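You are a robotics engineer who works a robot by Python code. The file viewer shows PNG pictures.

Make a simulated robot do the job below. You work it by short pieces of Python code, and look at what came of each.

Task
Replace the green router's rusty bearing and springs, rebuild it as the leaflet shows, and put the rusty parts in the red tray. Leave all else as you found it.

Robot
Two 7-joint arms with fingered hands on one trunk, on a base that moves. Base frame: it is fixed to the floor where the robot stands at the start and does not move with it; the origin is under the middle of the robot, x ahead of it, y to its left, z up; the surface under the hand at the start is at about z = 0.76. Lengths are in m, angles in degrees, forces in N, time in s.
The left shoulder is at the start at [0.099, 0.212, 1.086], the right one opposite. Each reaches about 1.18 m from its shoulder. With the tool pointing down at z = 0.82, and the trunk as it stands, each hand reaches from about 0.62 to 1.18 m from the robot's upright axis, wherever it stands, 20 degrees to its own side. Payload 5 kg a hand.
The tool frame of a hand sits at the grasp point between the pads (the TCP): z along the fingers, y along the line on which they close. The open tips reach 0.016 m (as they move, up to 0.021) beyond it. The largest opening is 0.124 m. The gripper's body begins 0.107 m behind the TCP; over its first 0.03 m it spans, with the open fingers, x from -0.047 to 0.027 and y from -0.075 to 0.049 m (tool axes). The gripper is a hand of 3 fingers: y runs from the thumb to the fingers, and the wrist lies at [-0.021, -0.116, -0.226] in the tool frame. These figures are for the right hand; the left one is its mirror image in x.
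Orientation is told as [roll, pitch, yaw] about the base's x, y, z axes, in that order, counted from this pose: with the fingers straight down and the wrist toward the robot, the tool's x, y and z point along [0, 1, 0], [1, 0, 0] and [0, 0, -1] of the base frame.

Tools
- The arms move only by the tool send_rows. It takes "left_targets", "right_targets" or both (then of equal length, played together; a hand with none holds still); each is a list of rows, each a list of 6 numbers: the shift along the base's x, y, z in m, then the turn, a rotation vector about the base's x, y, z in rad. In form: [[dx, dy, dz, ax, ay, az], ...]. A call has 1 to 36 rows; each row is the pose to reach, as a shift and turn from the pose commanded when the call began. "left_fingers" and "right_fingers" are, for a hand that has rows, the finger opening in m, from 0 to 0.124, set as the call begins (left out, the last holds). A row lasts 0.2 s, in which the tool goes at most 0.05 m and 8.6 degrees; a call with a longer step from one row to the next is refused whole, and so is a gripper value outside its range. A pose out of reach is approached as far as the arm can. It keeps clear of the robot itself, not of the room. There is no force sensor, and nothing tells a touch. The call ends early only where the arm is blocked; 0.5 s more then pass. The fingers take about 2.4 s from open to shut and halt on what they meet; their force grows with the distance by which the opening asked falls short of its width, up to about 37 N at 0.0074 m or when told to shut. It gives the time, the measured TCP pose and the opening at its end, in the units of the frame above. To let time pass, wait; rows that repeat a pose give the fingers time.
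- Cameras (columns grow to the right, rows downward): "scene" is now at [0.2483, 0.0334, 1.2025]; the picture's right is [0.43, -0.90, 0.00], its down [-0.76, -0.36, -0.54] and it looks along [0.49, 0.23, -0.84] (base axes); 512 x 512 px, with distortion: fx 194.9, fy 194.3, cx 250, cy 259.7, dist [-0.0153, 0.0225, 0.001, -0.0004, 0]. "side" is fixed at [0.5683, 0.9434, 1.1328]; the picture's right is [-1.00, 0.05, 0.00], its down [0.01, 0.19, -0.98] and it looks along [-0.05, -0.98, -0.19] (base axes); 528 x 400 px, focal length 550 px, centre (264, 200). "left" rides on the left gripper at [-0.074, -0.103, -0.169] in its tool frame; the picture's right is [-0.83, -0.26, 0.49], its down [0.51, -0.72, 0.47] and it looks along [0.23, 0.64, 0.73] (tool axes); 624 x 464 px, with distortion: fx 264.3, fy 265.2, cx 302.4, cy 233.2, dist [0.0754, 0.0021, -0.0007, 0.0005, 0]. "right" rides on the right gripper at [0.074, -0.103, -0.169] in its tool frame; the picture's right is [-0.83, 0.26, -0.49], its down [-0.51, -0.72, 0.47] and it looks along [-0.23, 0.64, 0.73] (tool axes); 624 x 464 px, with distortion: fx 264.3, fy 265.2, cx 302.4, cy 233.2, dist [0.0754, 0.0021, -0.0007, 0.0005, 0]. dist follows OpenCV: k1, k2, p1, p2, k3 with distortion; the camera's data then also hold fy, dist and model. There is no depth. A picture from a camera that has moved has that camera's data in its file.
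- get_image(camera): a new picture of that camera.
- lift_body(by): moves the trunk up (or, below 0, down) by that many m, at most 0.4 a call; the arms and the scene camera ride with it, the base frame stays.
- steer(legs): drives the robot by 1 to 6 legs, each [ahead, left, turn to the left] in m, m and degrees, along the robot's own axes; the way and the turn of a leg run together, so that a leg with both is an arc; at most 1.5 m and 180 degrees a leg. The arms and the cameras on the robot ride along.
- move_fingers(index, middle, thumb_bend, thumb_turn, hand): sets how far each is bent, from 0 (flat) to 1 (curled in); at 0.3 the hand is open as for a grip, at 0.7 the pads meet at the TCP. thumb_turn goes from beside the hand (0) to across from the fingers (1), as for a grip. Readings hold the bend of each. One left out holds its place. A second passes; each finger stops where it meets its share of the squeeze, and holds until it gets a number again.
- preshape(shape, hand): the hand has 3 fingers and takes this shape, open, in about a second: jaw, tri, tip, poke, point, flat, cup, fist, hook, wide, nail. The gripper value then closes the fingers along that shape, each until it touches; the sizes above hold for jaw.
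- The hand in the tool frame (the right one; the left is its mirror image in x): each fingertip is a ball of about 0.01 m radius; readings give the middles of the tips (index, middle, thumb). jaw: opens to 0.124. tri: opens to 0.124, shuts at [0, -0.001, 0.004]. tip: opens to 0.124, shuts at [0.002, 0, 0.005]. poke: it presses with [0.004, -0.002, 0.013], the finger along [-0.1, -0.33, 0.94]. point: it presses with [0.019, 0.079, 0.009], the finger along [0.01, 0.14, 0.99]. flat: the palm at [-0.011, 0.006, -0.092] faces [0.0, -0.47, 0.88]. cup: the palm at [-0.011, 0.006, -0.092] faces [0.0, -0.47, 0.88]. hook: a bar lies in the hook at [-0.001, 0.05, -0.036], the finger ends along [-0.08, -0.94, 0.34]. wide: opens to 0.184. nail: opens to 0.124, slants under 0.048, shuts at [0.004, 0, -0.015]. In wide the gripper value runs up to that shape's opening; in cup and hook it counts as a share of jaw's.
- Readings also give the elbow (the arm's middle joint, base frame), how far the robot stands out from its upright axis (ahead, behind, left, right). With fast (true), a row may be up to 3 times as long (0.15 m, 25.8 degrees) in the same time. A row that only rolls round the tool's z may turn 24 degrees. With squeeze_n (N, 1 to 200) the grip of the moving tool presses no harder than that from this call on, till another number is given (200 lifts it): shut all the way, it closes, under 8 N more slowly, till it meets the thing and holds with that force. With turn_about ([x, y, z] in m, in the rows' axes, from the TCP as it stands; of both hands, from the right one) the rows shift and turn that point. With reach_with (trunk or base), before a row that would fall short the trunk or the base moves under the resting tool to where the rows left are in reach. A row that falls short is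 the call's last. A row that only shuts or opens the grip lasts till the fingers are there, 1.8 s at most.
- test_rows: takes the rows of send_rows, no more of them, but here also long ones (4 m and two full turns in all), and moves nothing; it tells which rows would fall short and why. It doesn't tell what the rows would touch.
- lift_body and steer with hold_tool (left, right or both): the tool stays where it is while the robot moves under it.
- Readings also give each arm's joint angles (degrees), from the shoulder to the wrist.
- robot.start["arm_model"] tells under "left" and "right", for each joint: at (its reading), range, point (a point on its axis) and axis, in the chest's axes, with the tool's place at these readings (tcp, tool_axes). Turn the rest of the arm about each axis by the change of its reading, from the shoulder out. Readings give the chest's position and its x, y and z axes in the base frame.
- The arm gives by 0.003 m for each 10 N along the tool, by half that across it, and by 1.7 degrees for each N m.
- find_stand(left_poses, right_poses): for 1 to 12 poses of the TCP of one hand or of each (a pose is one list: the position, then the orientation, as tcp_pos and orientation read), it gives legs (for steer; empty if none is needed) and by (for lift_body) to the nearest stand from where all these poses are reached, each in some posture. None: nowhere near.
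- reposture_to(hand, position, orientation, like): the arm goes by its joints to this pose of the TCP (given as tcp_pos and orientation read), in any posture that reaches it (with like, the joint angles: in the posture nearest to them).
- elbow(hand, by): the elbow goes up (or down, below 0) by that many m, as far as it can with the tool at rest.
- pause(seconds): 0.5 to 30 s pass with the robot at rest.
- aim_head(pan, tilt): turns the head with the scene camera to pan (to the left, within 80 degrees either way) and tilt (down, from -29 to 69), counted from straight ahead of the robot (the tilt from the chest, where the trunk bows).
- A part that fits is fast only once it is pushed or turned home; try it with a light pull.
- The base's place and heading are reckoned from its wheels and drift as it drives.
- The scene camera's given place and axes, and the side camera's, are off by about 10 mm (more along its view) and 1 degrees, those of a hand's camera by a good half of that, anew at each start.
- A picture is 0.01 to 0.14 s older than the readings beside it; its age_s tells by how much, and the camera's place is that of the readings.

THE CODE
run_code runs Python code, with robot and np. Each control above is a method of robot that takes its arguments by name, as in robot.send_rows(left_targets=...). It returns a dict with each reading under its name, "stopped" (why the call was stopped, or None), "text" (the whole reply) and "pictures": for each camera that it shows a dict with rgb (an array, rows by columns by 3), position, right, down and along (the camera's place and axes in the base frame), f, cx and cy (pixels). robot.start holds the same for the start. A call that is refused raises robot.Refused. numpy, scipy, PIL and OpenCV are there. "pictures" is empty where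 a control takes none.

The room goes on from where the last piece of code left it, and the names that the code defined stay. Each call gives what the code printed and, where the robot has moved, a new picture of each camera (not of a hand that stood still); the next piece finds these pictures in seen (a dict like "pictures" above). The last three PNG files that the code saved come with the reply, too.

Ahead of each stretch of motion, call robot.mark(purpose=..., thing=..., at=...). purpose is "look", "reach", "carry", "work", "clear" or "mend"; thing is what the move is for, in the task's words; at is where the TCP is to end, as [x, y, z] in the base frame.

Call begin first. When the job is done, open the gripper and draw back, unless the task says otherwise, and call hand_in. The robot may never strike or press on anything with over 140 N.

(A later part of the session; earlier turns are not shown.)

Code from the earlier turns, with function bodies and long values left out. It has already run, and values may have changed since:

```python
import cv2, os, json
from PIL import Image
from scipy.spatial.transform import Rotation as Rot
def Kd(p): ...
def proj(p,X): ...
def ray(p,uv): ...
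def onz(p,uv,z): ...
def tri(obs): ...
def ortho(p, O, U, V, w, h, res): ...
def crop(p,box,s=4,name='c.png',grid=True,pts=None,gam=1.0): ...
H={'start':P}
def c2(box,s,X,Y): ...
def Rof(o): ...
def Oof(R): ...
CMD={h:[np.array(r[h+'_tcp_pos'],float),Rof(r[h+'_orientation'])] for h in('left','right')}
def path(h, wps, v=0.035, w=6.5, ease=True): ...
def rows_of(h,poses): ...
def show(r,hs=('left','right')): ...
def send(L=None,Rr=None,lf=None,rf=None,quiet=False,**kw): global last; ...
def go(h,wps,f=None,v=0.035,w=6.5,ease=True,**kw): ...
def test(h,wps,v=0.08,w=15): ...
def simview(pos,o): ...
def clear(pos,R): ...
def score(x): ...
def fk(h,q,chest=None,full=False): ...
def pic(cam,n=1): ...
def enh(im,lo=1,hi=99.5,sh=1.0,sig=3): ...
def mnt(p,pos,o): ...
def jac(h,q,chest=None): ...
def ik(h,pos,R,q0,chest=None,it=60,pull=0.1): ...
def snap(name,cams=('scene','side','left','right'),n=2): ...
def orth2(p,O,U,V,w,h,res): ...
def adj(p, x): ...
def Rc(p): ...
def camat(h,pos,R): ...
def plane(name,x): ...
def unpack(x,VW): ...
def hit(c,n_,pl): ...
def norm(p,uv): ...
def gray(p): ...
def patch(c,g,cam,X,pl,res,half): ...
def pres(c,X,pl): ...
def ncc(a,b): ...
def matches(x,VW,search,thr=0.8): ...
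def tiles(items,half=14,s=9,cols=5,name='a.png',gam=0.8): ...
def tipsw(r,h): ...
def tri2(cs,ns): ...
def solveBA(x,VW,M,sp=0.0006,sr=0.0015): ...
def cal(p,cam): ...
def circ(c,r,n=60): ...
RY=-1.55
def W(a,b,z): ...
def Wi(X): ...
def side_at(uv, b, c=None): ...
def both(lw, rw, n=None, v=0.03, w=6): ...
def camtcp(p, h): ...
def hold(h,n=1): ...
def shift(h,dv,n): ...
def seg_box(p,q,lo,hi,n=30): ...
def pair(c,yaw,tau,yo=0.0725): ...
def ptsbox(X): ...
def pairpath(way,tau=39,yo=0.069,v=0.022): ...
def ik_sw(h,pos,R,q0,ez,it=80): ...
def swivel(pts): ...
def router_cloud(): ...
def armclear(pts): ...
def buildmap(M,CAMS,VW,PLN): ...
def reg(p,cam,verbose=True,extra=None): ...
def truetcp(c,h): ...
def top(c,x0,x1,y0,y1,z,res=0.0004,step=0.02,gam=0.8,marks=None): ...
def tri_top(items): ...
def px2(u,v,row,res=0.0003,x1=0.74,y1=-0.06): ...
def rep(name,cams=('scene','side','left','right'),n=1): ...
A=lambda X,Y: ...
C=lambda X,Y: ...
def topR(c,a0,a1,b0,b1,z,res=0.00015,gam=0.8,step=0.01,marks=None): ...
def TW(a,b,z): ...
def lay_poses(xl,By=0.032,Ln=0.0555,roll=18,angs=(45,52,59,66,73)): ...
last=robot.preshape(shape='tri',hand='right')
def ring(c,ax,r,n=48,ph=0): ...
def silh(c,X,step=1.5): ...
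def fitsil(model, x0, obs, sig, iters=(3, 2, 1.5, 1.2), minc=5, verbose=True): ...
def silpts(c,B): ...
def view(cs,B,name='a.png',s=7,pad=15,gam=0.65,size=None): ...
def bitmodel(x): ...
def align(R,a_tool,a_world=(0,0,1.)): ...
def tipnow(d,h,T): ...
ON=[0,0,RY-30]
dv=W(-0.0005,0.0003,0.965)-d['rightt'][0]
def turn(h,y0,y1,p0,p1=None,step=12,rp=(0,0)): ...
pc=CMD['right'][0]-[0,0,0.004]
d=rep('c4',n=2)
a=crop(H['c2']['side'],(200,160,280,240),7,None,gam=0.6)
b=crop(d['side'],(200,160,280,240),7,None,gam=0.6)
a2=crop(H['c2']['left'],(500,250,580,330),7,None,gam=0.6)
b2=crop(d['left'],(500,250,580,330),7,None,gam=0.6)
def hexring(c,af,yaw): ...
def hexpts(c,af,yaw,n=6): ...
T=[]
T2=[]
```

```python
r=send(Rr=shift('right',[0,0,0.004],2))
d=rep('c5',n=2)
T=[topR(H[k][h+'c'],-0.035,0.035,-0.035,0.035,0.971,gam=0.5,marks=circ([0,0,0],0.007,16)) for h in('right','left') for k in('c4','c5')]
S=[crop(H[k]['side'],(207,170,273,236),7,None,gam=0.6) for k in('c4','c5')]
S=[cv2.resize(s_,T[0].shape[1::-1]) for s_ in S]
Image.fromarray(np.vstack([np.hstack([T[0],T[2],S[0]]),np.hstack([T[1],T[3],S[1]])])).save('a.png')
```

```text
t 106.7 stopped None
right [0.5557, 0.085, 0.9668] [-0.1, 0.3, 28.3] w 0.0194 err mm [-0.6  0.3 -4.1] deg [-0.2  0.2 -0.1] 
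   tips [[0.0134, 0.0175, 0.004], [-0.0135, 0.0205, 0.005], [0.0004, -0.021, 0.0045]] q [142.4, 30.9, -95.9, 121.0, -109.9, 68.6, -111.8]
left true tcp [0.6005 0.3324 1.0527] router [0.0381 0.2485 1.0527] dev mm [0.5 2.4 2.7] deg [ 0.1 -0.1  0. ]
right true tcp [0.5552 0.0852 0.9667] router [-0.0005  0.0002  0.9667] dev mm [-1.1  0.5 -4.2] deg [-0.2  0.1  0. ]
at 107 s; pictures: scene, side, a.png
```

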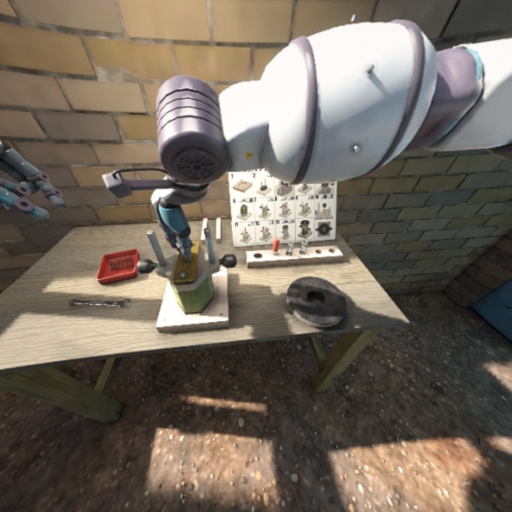

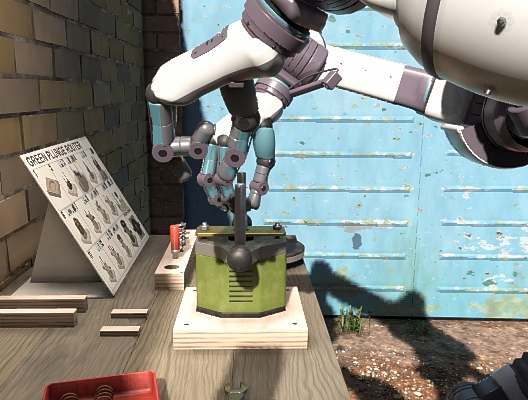

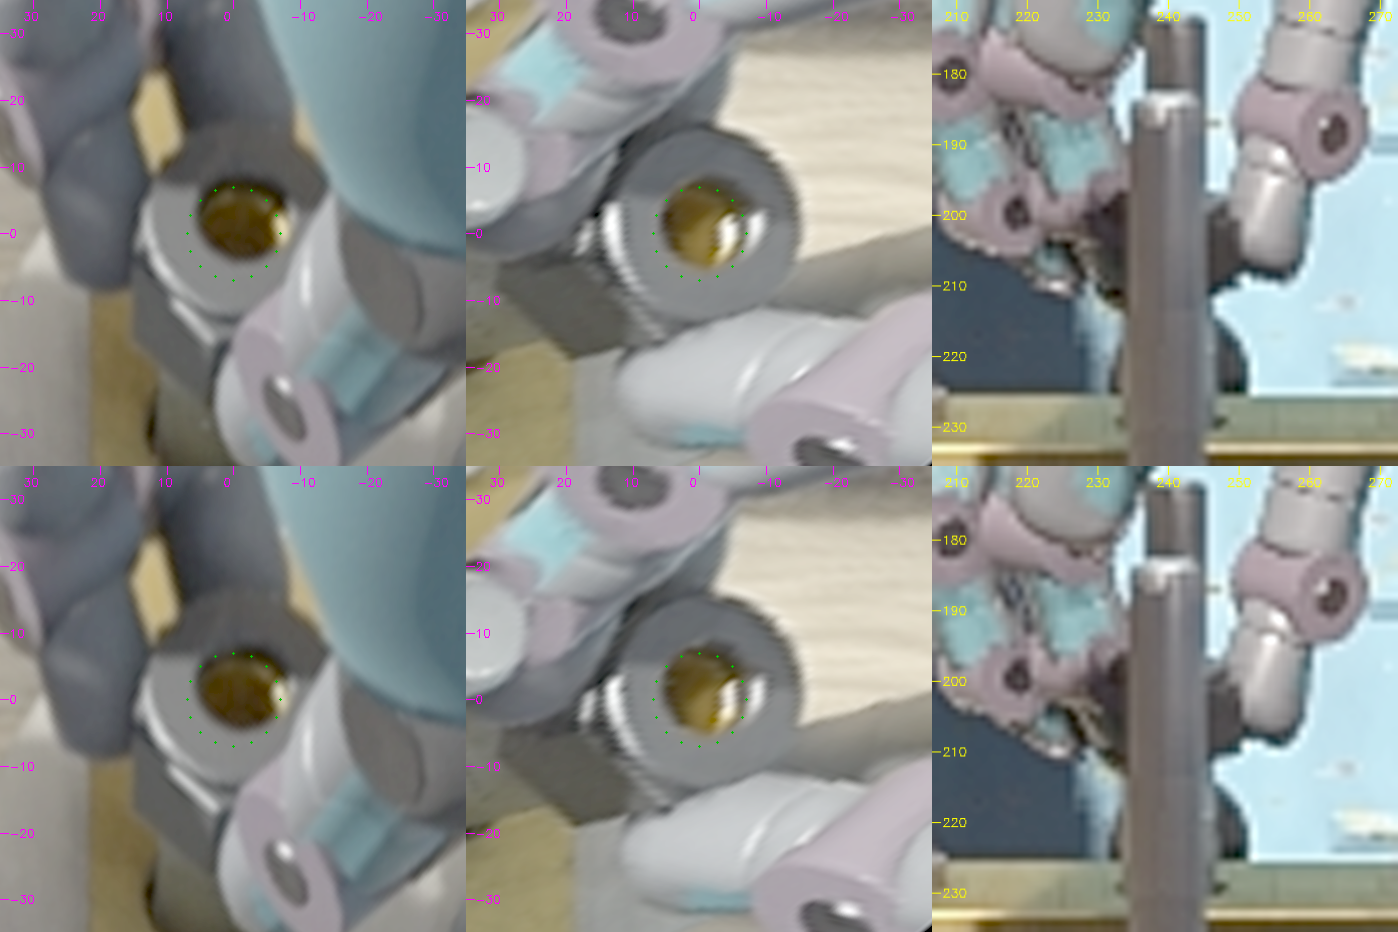

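```python
def cnutmodel(x,af=0.029,h=0.016,ht=0.003,rt=0.0140,rh=0.0068):
    # x: centre of hex bottom (3), tilt (2), yaw deg
    R=Rot.from_rotvec([x[3],x[4],0]).as_matrix()
    f=lambda X:np.array(x[:3])+X@R.T
    return [f(np.vstack([hexring([0,0,0],af,x[5]),hexring([0,0,h],af,x[5]),circ([0,0,h+ht],rt,36)])),f(circ([0,0,h+ht],rh,36)),f(circ([0,0,h+ht],rt,36))]
def wire(x,af=0.029,h=0.016,ht=0.003,rt=0.014,rh=0.0068):
    R=Rot.from_rotvec([x[3],x[4],0]).as_matrix()
    v=hexring([0,0,0],af,x[5])
    X=np.vstack([hexpts([0,0,0],af,x[5]),hexpts([0,0,h],af,x[5]),circ([0,0,h+ht],rt,36),circ([0,0,h+ht],rh,24)]+[v+[0,0,h*t] for t in(.2,.4,.6,.8)])
    return np.array(x[:3])+X@R.T
def viewp(cs,X,name='a.png',pad=8,size=460,gam=0.55,ret=False):
    T=[]
    for c in cs:
        p=proj(c,X);m=(p.min(0)+p.max(0))/2;hw=int((p.max(0)-p.min(0)).max()/2+pad);lo=np.maximum(m-hw,0).astype(int)
        t=crop(c,(*lo,*(lo+2*hw)),max(2,int(round(size/(2*hw)))),None,pts=p,gam=gam);t=np.pad(t,((0,size),(0,size),(0,0)))[:size,:size];T.append(t)
    im=np.hstack(T)
    if ret: return im
    Image.fromarray(im).save(name)
x0=np.r_[W(0,0,0.952),0,0,RY]
a=viewp([H['t3']['leftc'],H['c0']['rightc'],H['t4']['sidec']],wire(x0),ret=True)
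x1=np.r_[W(0,0,0.9535),0,0.06,RY+45]
b=viewp([H['c5']['leftc'],H['c5']['rightc'],H['c5']['sidec']],wire(x1),ret=True)
c=viewp([H['c5']['leftc'],H['c5']['rightc'],H['c5']['sidec']],np.array([W(0,0,0.952),W(0,0,0.971)]),pad=24,ret=True)
Image.fromarray(np.vstack([a,b,c])).save('a.png')
```

```text
at 107 s; pictures: a.png
```

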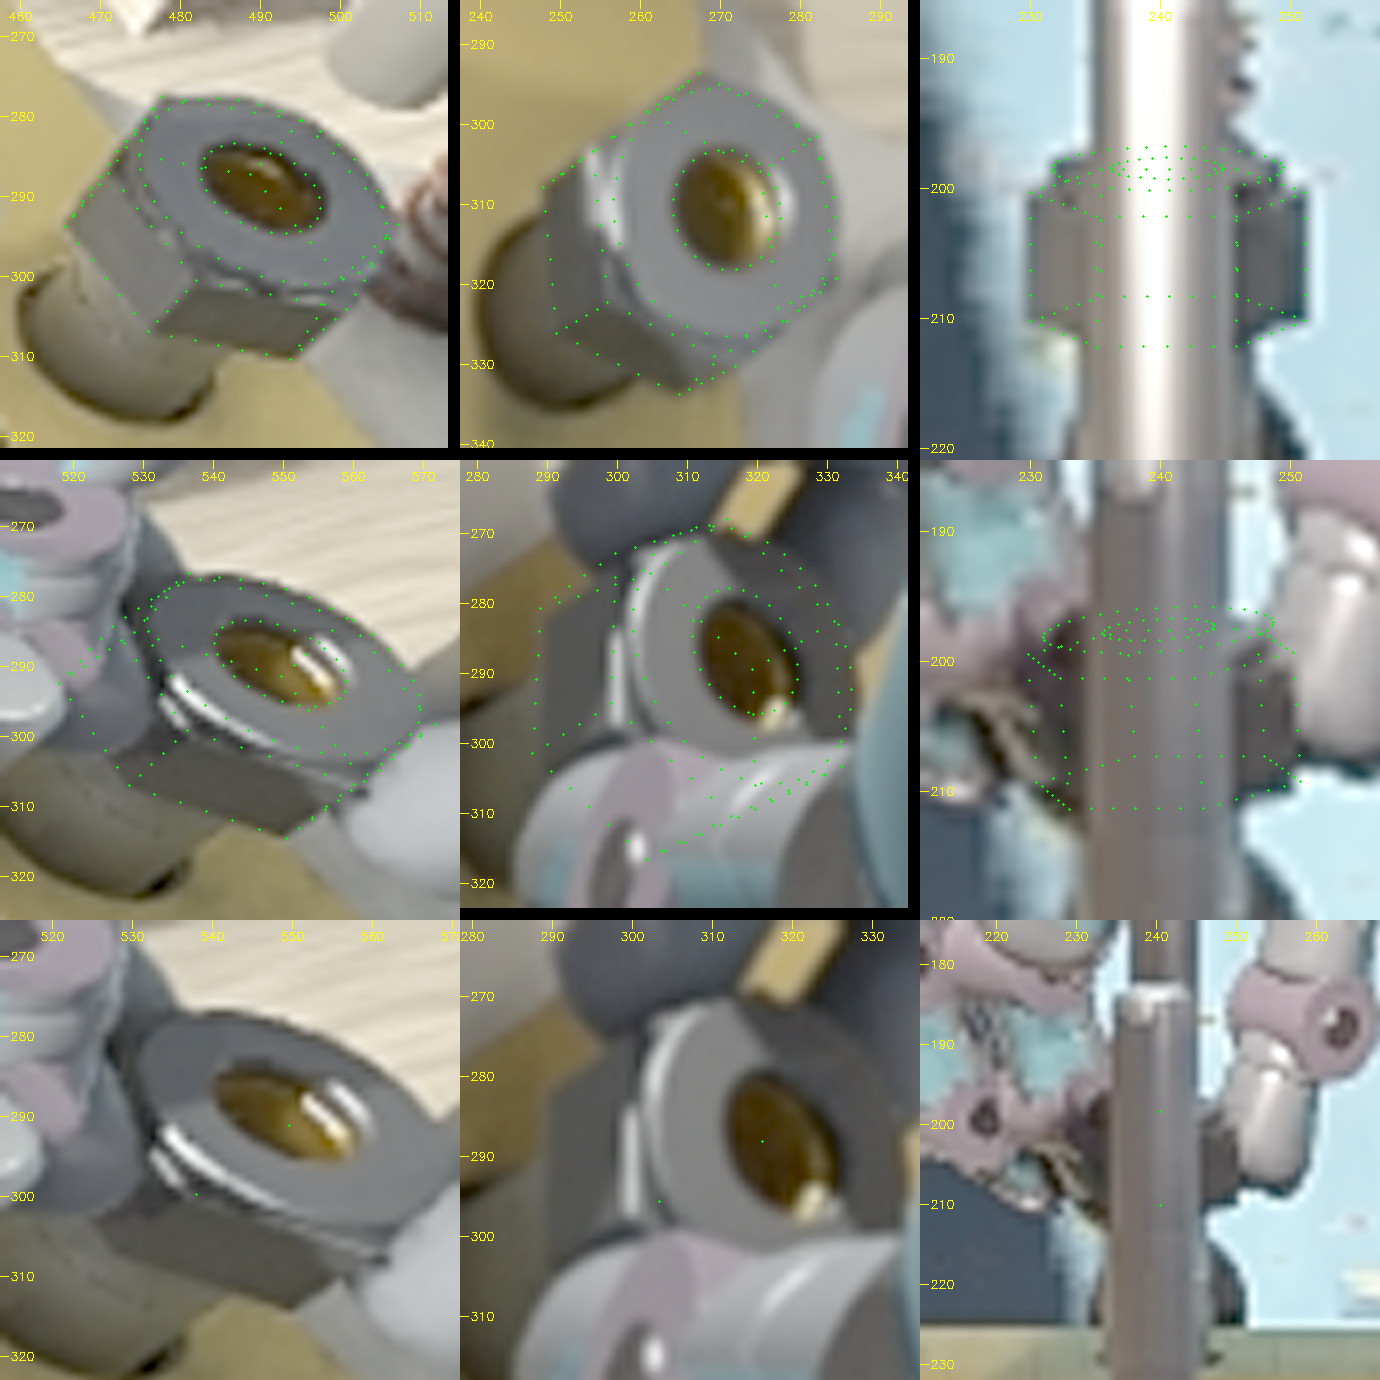

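```python
r=send(Rr=shift('right',[0,0,-0.005],1))
r=send(Rr=hold('right',2),rf=0.040)
d=rep('c6',n=2)
def fitcnut(d,x0,cams=('leftc','rightc')):
    obs=[]
    for k in cams: obs+=[(d[k],0,None),(d[k],1,None)]
    return fitsil(cnutmodel,x0,obs,[.002]*3+[.05,.05,10],iters=(2.5,2,1.5,1.2))
xc=fitcnut(d,np.r_[W(0,0,0.9525),0,0.0,RY+38]);print(Wi(xc[:3]),np.degrees(xc[3:5]),xc[5]-RY)
viewp([d['leftc'],d['rightc'],d['sidec']],wire(xc))
```

```text
t 108.0 stopped None
right [0.5551, 0.0861, 0.9654] [-0.1, 0.1, 28.4] w 0.0197 err mm [-1.2  1.4 -0.5] deg [-0.1  0.  -0. ] 
   tips [[0.0118, 0.0171, 0.0043], [-0.0118, 0.021, 0.0057], [0.0002, -0.0209, 0.003]] q [142.3, 30.8, -95.9, 121.1, -110.3, 68.7, -111.5]
t 110.3 stopped None
right [0.5558, 0.0858, 0.9658] [-0.1, 0.2, 28.4] w 0.0405 err mm [-0.5  1.1 -0.1] deg [-0.2  0.1 -0. ] 
   tips [[0.0118, 0.0296, 0.0051], [-0.012, 0.0298, 0.0051], [0.0004, -0.0311, 0.004]] q [142.2, 30.8, -95.9, 121.0, -110.2, 68.6, -111.8]
left true tcp [0.6002 0.3322 1.053 ] router [0.0378 0.2483 1.053 ] dev mm [0.2 2.2 3. ] deg [ 0.1 -0.2  0. ]
right true tcp [0.5552 0.0853 0.9658] router [-0.0006  0.0002  0.9658] dev mm [-1.1  0.5 -0.1] deg [-0.2  0.1  0. ]
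fit n [79, 28, 77, 36] med px 0.32
[ 0.     -0.0014  0.9521] [-2.6572  2.7982] 45.138351335335365
at 110 s; pictures: scene, right, side, a.png
```

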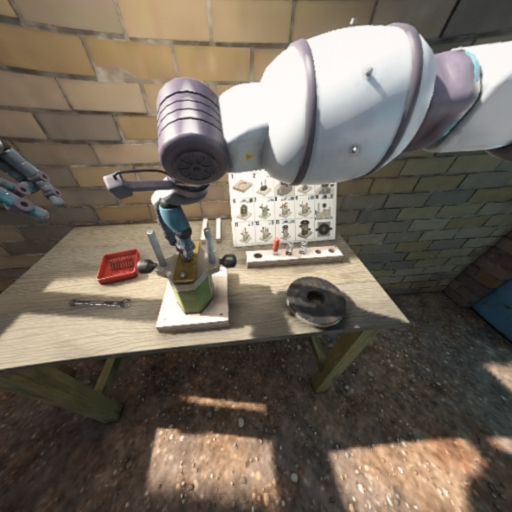

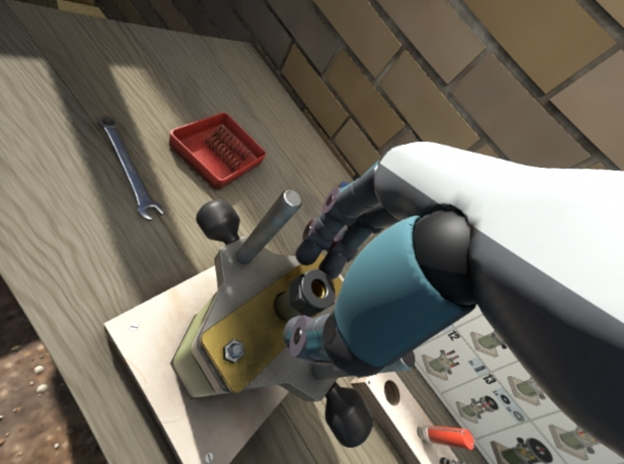

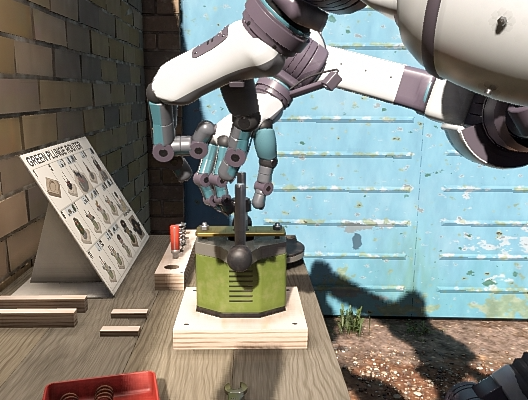

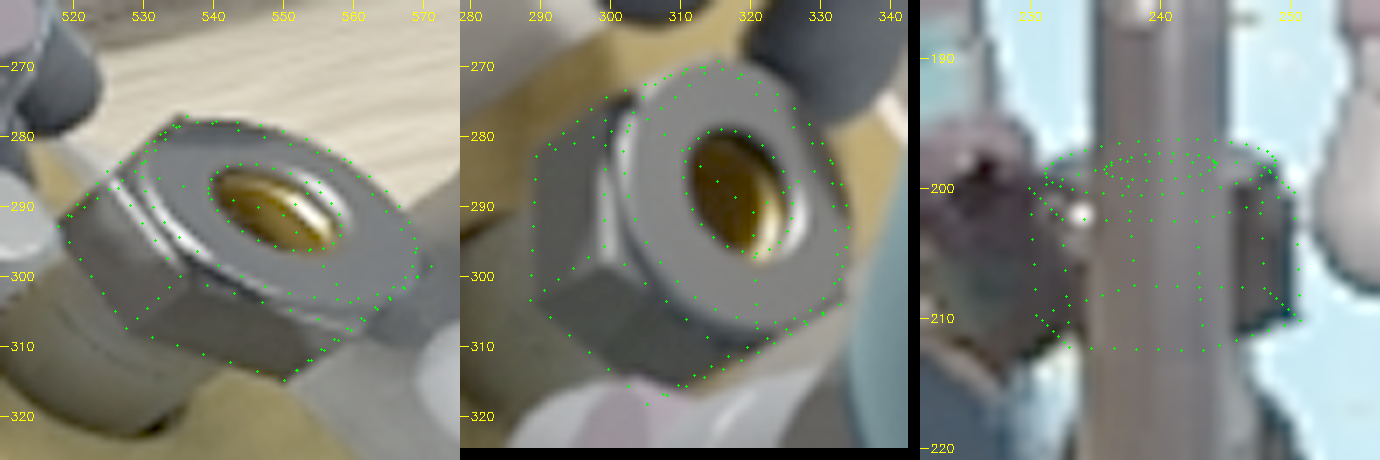

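```python
T=[crop(H[k]['left'],(505,268,575,328),10,None,gam=0.55) for k in('c0','c6')]
g0=gray(H['c0']['leftc']);g1=gray(H['c6']['leftc'])
a=np.dstack([g0,g1,g1])[268:328,505:575];a=((a-a.min())/(a.max()-a.min())*255).astype(np.uint8)
T.append(cv2.resize(a,None,fx=10,fy=10,interpolation=cv2.INTER_CUBIC))
T.append(crop(H['c6']['right'],(275,262,345,322),10,None,gam=0.5))
Image.fromarray(np.vstack([np.hstack(T[:2]),np.hstack(T[2:])])).save('a.png')
c=H['c6']['leftc'];print(proj(c,[W(0,0,0.971),W(0,0,0.972),W(0.001,0,0.971),W(0,0.001,0.971)]))
print(ncc(g0[282:302,536:563],g1[279:305,533:566]))
```

```text
[[549.0308 291.0406]
 [549.6717 290.5588]
 [548.0777 290.1522]
 [548.0619 291.3061]]
(np.float32(0.9045635), array([-0.2344, -0.7435]))
at 110 s; pictures: a.png
```

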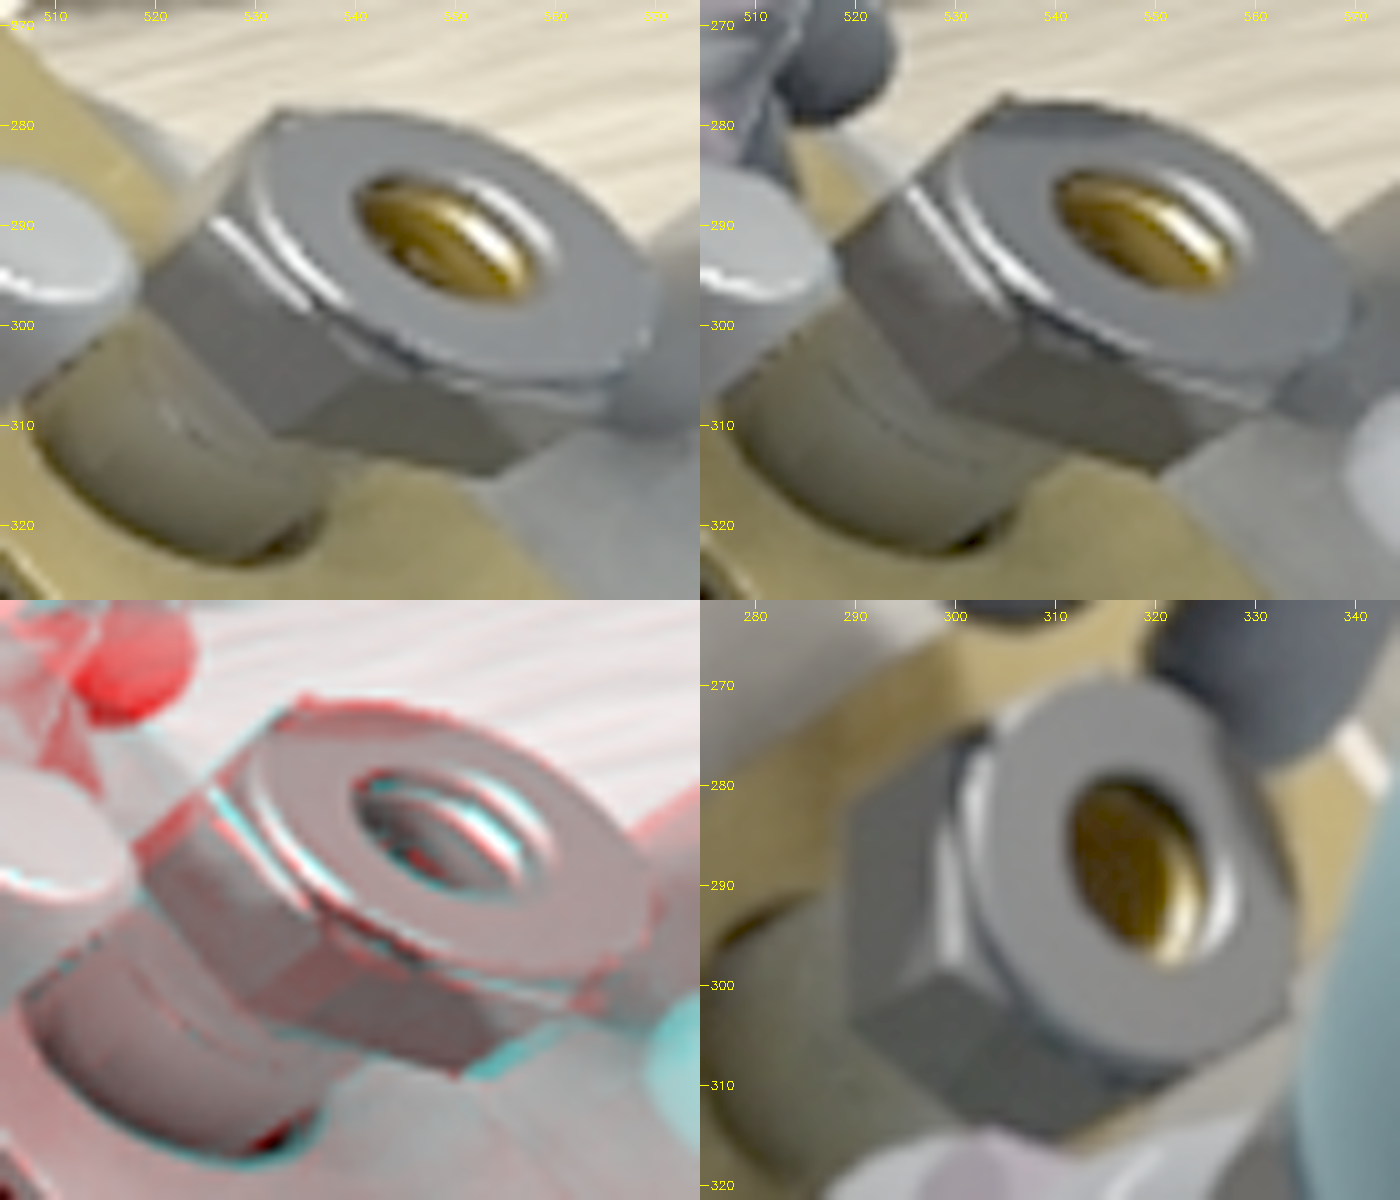

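```python
def stroke(h,p,y0,y1,dz=0.001,sq=14,op=0.040,first_back=True,step=15,rp=(0,0)):
    S=(lambda ps,f=None,**k:send(L=ps,lf=f,quiet=True,**k)) if h=='left' else (lambda ps,f=None,**k:send(Rr=ps,rf=f,quiet=True,**k))
    cur=Oof(CMD[h][1])[2];cur+=360*np.round((YAW.get(h,cur)-cur)/360)
    if abs(cur-y0)>0.5 or np.linalg.norm(CMD[h][0]-p)>0.0005: S(turn(h,cur,y0 if abs(cur-y0)>0.5 else y0+0.01,CMD[h][0],p,step=7.5 if np.linalg.norm(CMD[h][0]-p)>1e-6 and False else step,rp=rp))
    S(hold(h,1),0.0,squeeze_n=sq);w0=last[h+'_gripper_width']
    S(turn(h,y0,y1,p,p+[0,0,dz],step=step,rp=rp));YAW[h]=y1
    print('stroke t',last['clock'],'w',w0,last[h+'_gripper_width'],'err',((np.array(last[h+'_tcp_pos'])-CMD[h][0])*1e3).round(1),last[h+'_orientation'],last[h+'_fingertips'])
    return S
YAW={}
pc=W(0.0007,-0.0008,0.9655)
try:
    S=stroke('right',pc,RY-40,RY+50,dz=0.0015)
except robot.Refused as e:
    print('refused',e)
d=rep('c7',n=1)
viewp([d['leftc'],d['rightc'],d['sidec']],np.array([W(0,0,0.952),W(0,0,0.971)]),pad=24)
```

```text
stroke t 114.7 w 0.0248 0.023 err [-0.6  0.9 -3. ] [-0.1, 0.1, 48.3] [[0.013, 0.02, 0.0039], [-0.0124, 0.0229, 0.0055], [0.0005, -0.023, 0.0036]]
left true tcp [0.6002 0.3319 1.0529] router [0.0378 0.248  1.0529] dev mm [0.2 1.9 2.9] deg [ 0.2 -0.1  0. ]
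right true tcp [0.5555 0.0847 0.9653] router [-0.0002 -0.0003  0.9653] dev mm [-0.8  0.5 -1.7] deg [-0.2 -0.1 -0.1]
at 115 s; pictures: scene, right, side, a.png
```

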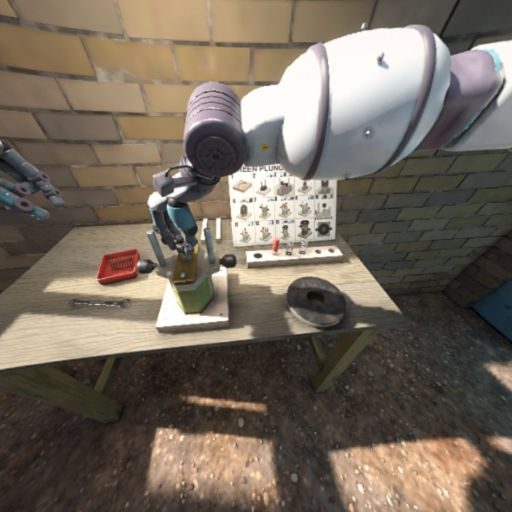

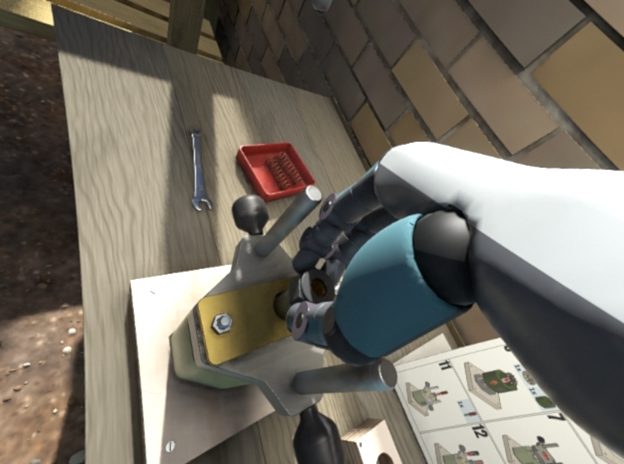

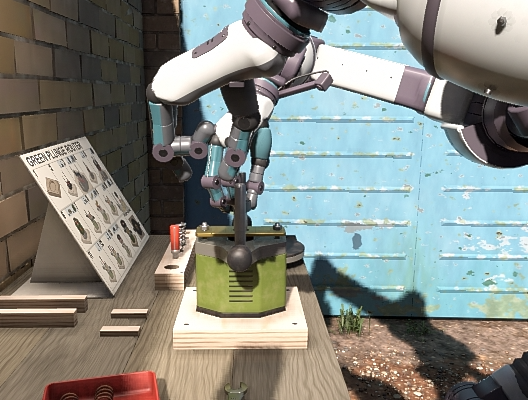

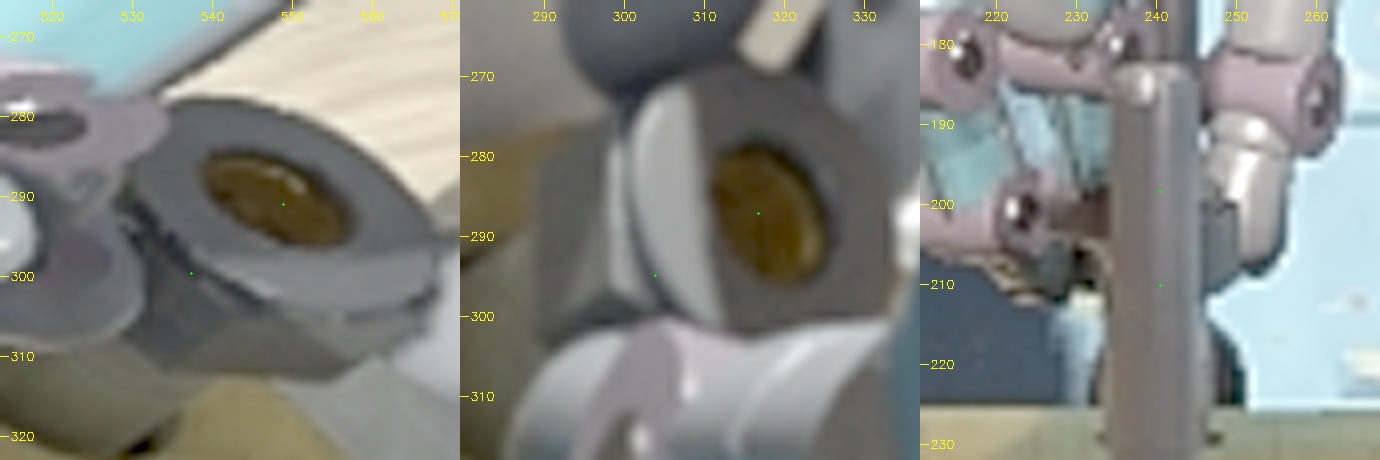

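```python
r=send(Rr=hold('right',1),rf=0.040)
r=send(Rr=turn('right',RY+50,RY-40,pc,step=15));YAW['right']=RY-40
d=rep('c8',n=4)
def shiftimg(k0,k1,box,cam='left',s=3):
    g0=gray(H[k0][cam+'c']);g1=gray(H[k1][cam+'c']);x0,y0,x1,y1=box
    warp=np.eye(2,3,dtype=np.float32);warp[:,2]=[x0,y0]
    hp=lambda g:g-cv2.GaussianBlur(g,(0,0),4)
    cc,warp=cv2.findTransformECC(hp(g0)[y0:y1,x0:x1].copy(),hp(g1),warp,cv2.MOTION_TRANSLATION,(3,100,1e-6),None,3)
    return round(cc,2),warp[:,2]-[x0,y0]
for k in('c6','c8'):
    print(k,'hole',shiftimg('c0',k,(537,282,563,301)),'col',shiftimg('c0',k,(494,280,520,302)),'platehole',shiftimg('c0',k,(505,308,538,328)),'stud',shiftimg('c0',k,(565,355,595,380)))
T=[crop(H[k]['left'],(500,268,575,330),9,None,gam=0.5) for k in('c0','c6','c8')]+[crop(H['c8']['right'],(262,262,337,324),9,None,gam=0.5)]
Image.fromarray(np.vstack([np.hstack(T[:2]),np.hstack(T[2:])])).save('a.png')
```

```text
t 116.1 stopped None
right [0.5564, 0.0843, 0.9663] [0.1, 0.0, 48.1] w 0.0379 err mm [ 0.   0.1 -0.7] deg [ 0.1  0.1 -0.3] 
   tips [[0.0121, 0.0288, 0.0047], [-0.0125, 0.0297, 0.0053], [0.0008, -0.0306, 0.0043]] q [142.8, 33.8, -97.7, 118.5, -100.6, 55.7, -136.7]
t 117.8 stopped None
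right [0.5552, 0.0846, 0.9644] [0.2, 0.3, -41.6] w 0.0381 err mm [-1.2  0.4 -1.1] deg [ 0.3  0.1 -0.1] 
   tips [[0.0124, 0.0299, 0.0049], [-0.0125, 0.0297, 0.0053], [0.0008, -0.0306, 0.0043]] q [148.3, 13.4, -101.2, 111.3, -96.9, 103.5, -45.2]
left true tcp [0.6002 0.3324 1.0532] router [0.0378 0.2485 1.0532] dev mm [0.2 2.4 3.2] deg [ 0.1 -0.1  0. ]
right true tcp [0.5563 0.0863 0.9654] router [0.0006 0.0013 0.9654] dev mm [-0.1  2.1 -0.1] deg [0.3 0.  0.1]
c6 hole (0.95, array([ 0.1118, -0.4571])) col (0.57, array([-0.3813, -0.7671])) platehole (0.96, array([-0.4621, -0.7495])) stud (0.97, array([-0.6468, -0.2686]))
c8 hole (0.87, array([-0.4501, -0.673 ])) col (0.94, array([-0.2752, -0.4699])) platehole (0.83, array([-0.3869, -0.4889])) stud (0.93, array([-0.5995, -0.0294]))
at 118 s; pictures: scene, right, side, a.png
```

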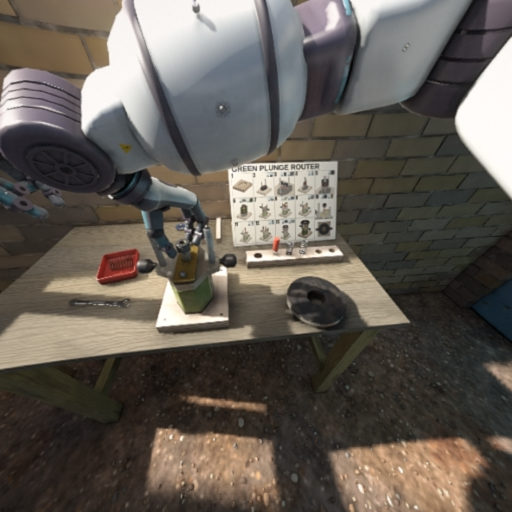

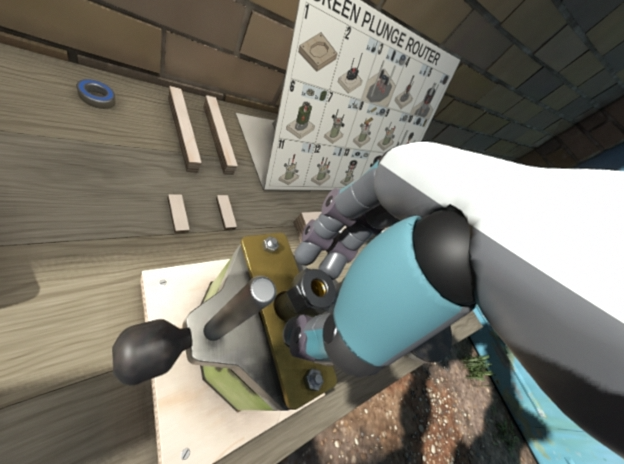

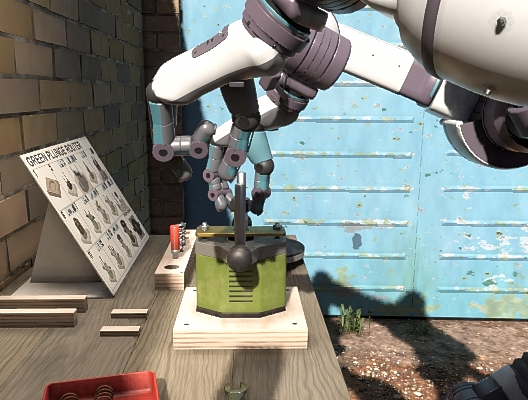

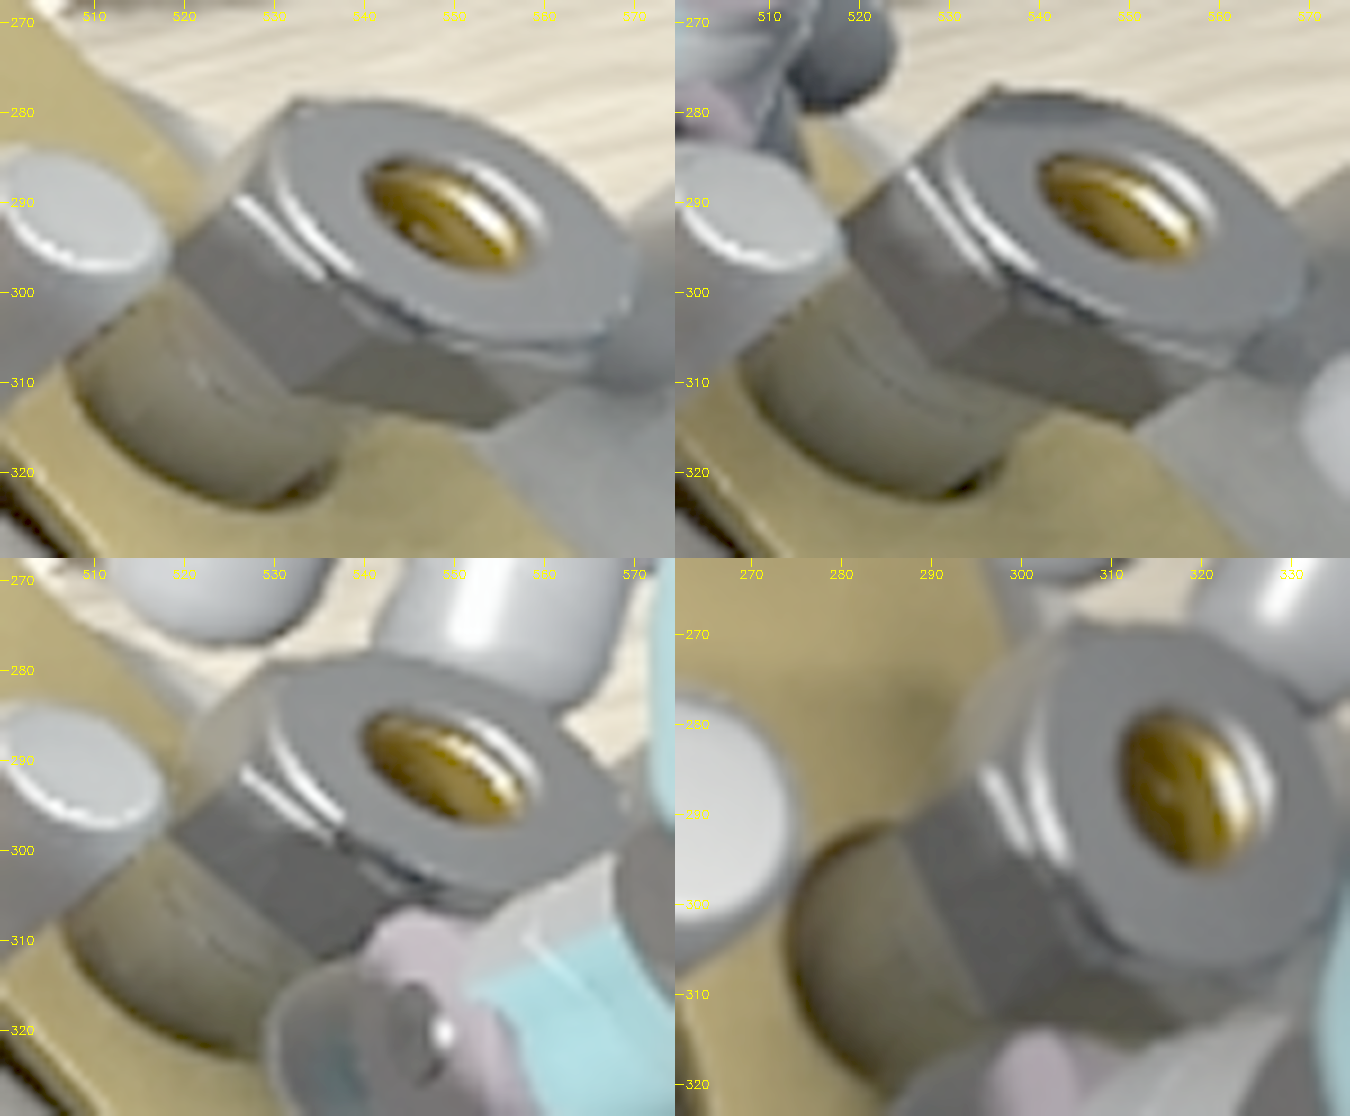

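```python
T=[crop(H[k]['side'],(222,190,260,232),12,None,gam=0.5) for k in('t4','c6','c8')]
def hp(k,box):
    x0,y0,x1,y1=box;im=H[k]['left']['rgb'].astype(np.float32).mean(2);a=(cv2.GaussianBlur(im,(0,0),0.6)-cv2.GaussianBlur(im,(0,0),3))[y0:y1,x0:x1]
    return cv2.cvtColor(cv2.resize(np.clip(128+a*18,0,255).astype(np.uint8),None,fx=12,fy=12,interpolation=cv2.INTER_CUBIC),cv2.COLOR_GRAY2RGB)
T2=[hp(k,(504,290,542,326)) for k in('c0','c6','c8')]
Image.fromarray(np.vstack([np.hstack(T),np.hstack(T2)])).save('a.png')
```

```text
at 118 s; pictures: a.png
```

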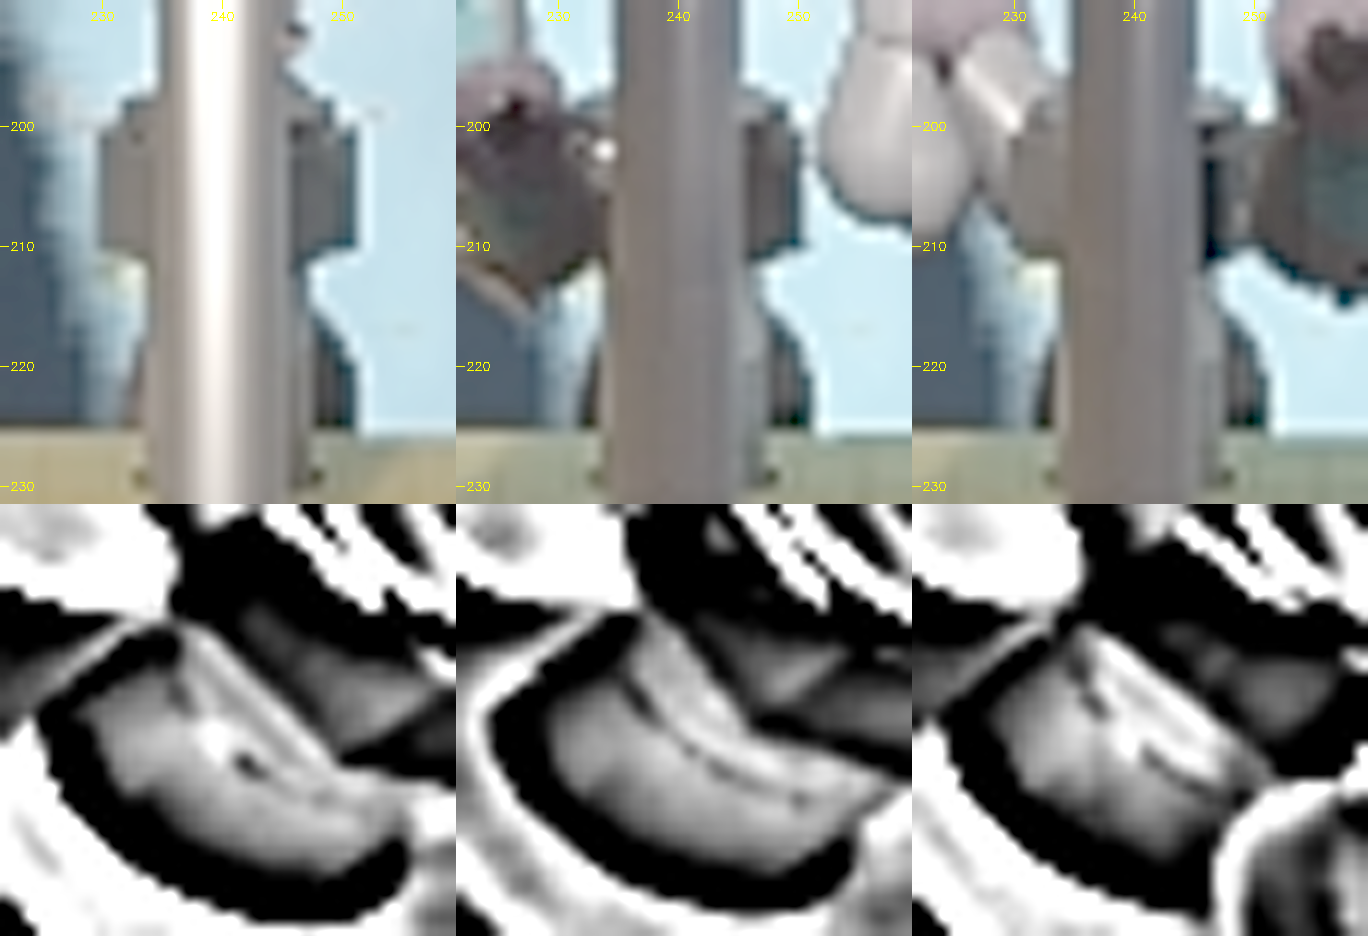

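```python
for i in range(3):
    S=stroke('right',pc,RY-40,RY+50,dz=0.003,sq=16)
    if last['right_tcp_pos'][2]-CMD['right'][0][2]>-0.0012:
        print('may be free');d=rep('c9');break
    r=send(Rr=[(pc+[0,0,0.001],CMD['right'][1])],rf=0.040,quiet=True)
else:
    r=send(Rr=turn('right',RY+50,RY-40,pc,step=15),quiet=True);YAW['right']=RY-40
    d=rep('c9',n=3)
k='c9';print(k,'hole',shiftimg('c0',k,(537,282,563,301)),'col',shiftimg('c0',k,(494,280,520,302)),'stud',shiftimg('c0',k,(565,355,595,380)))
T=[crop(H[k]['left'],(500,262,575,330),7,None,gam=0.5) for k in('c8','c9')]
T2=[crop(H[k]['side'],(203,175,278,243),7,None,gam=0.5) for k in('c8','c9')]
Image.fromarray(np.vstack([np.hstack(T),np.hstack(T2)])).save('a.png')
```

```text
stroke t 120.8 w 0.022 0.0202 err [ 0.8  1.6 -4.2] [-0.2, 0.1, 48.5] [[0.0124, 0.0198, 0.0061], [-0.013, 0.018, 0.006], [-0.0006, -0.0223, 0.0041]]
stroke t 126.7 w 0.0255 0.0228 err [-0.8  0.9 -2.9] [-0.1, 0.0, 48.6] [[0.0119, 0.0191, 0.005], [-0.0119, 0.0192, 0.0049], [0.0007, -0.0241, 0.003]]
stroke t 132.5 w 0.0229 0.0219 err [-0.4  1.  -2.5] [0.1, 0.0, 48.4] [[0.0121, 0.02, 0.0049], [-0.012, 0.0191, 0.0038], [-0.0002, -0.0224, 0.0032]]
left true tcp [0.6002 0.3326 1.0525] router [0.0378 0.2487 1.0525] dev mm [0.2 2.6 2.5] deg [ 0.1 -0.1  0. ]
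right true tcp [0.5558 0.085  0.9653] router [0.0001 0.     0.9653] dev mm [-0.6  0.8 -0.2] deg [ 0.   0.1 -0.2]
c9 hole (0.89, array([-0.2601, -0.7649])) col (0.93, array([ 0.0039, -0.8195])) stud (0.91, array([ 0.0085, -0.2788]))
at 135 s; pictures: scene, side, a.png
```

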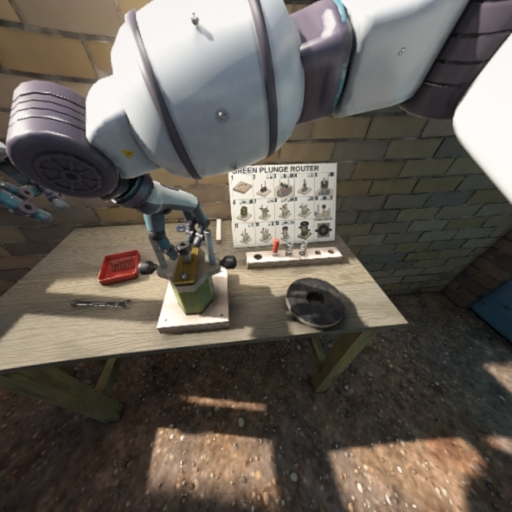

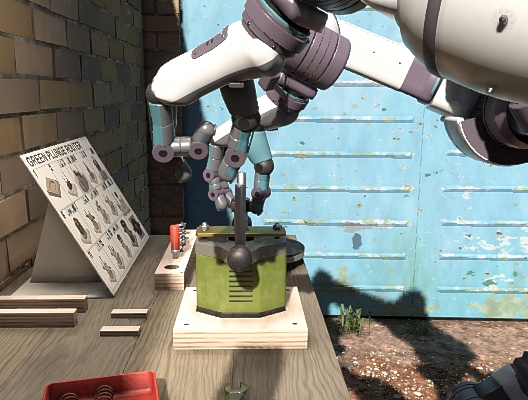

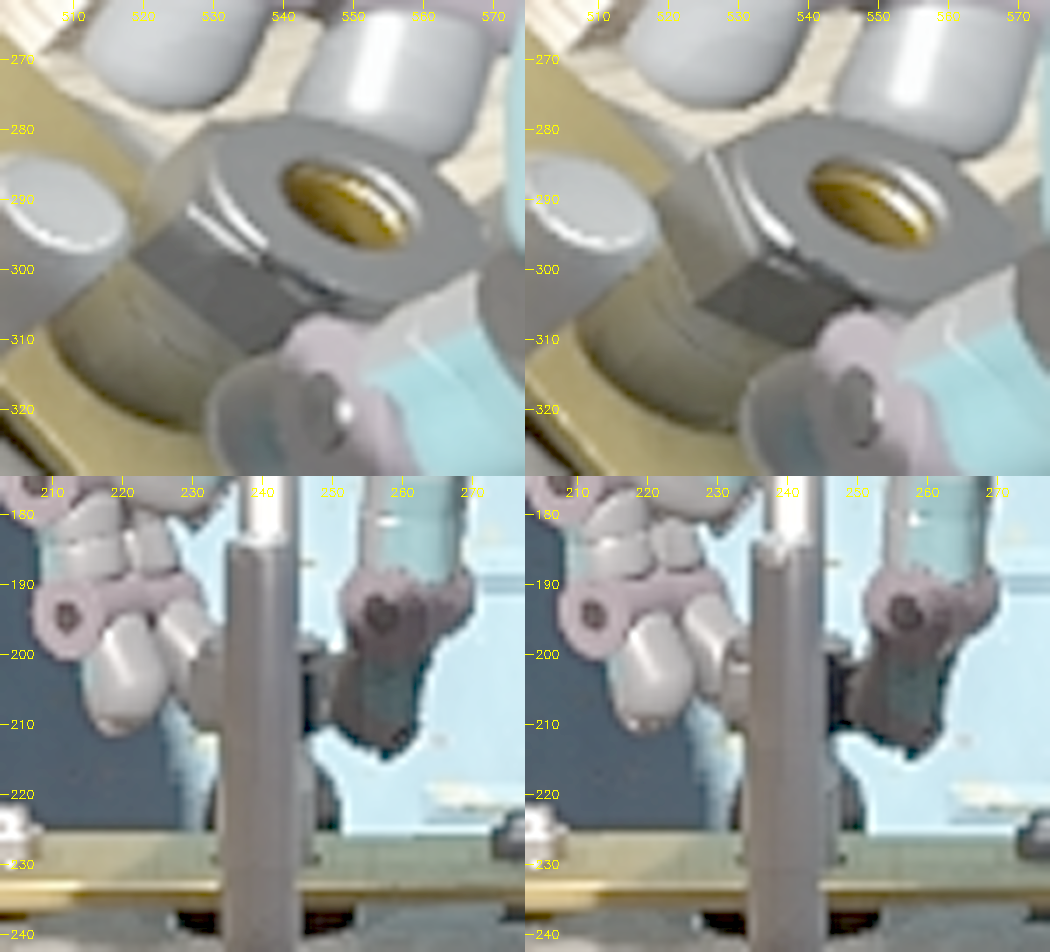

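```python
r=send(Rr=[(pc-[0,0,0.0015],CMD['right'][1])],quiet=True)
r=send(Rr=hold('right',1),rf=0.0,squeeze_n=32)
z0=last['right_tcp_pos'][2]
for dz in(0.005,0.002,0.002):
    r=send(Rr=shift('right',[0,0,dz],2),quiet=True)
    e=last['right_tcp_pos'][2]-CMD['right'][0][2];print(last['clock'],'rise',round((last['right_tcp_pos'][2]-z0)*1e3,1),'err',round(e*1e3,1),last['right_gripper_width'])
    if e>-0.002: break
d=rep('c10',n=2)
T=[crop(H[k]['left'],(500,262,575,330),7,None,gam=0.5) for k in('c9','c10')]
T2=[crop(H[k]['side'],(203,175,278,243),7,None,gam=0.5) for k in('c9','c10')]
Image.fromarray(np.vstack([np.hstack(T),np.hstack(T2)])).save('a.png')
```

```text
t 137.0 stopped None
right [0.556, 0.0827, 0.9629] [-0.2, -0.1, -41.5] w 0.0234 err mm [-0.4 -1.5 -1.1] deg [-0.2  0.1  0. ] 
   tips [[0.0135, 0.0174, 0.0049], [-0.0114, 0.0189, 0.0052], [0.0, -0.0242, 0.0032]] q [147.9, 13.1, -102.2, 111.1, -97.1, 102.9, -45.1]
138.0 rise 1.5 err -4.6 0.019
138.8 rise 2.8 err -5.3 0.0182
139.4 rise 2.7 err -7.4 0.0182
left true tcp [0.6015 0.3325 1.0523] router [0.0391 0.2486 1.0523] dev mm [1.5 2.5 2.3] deg [ 0.1 -0.1  0. ]
right true tcp [0.5561 0.0849 0.9671] router [ 0.0004 -0.0001  0.9671] dev mm [-0.3  0.7 -5.9] deg [-0.3  0.2 -0. ]
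at 140 s; pictures: scene, right, side, a.png
```

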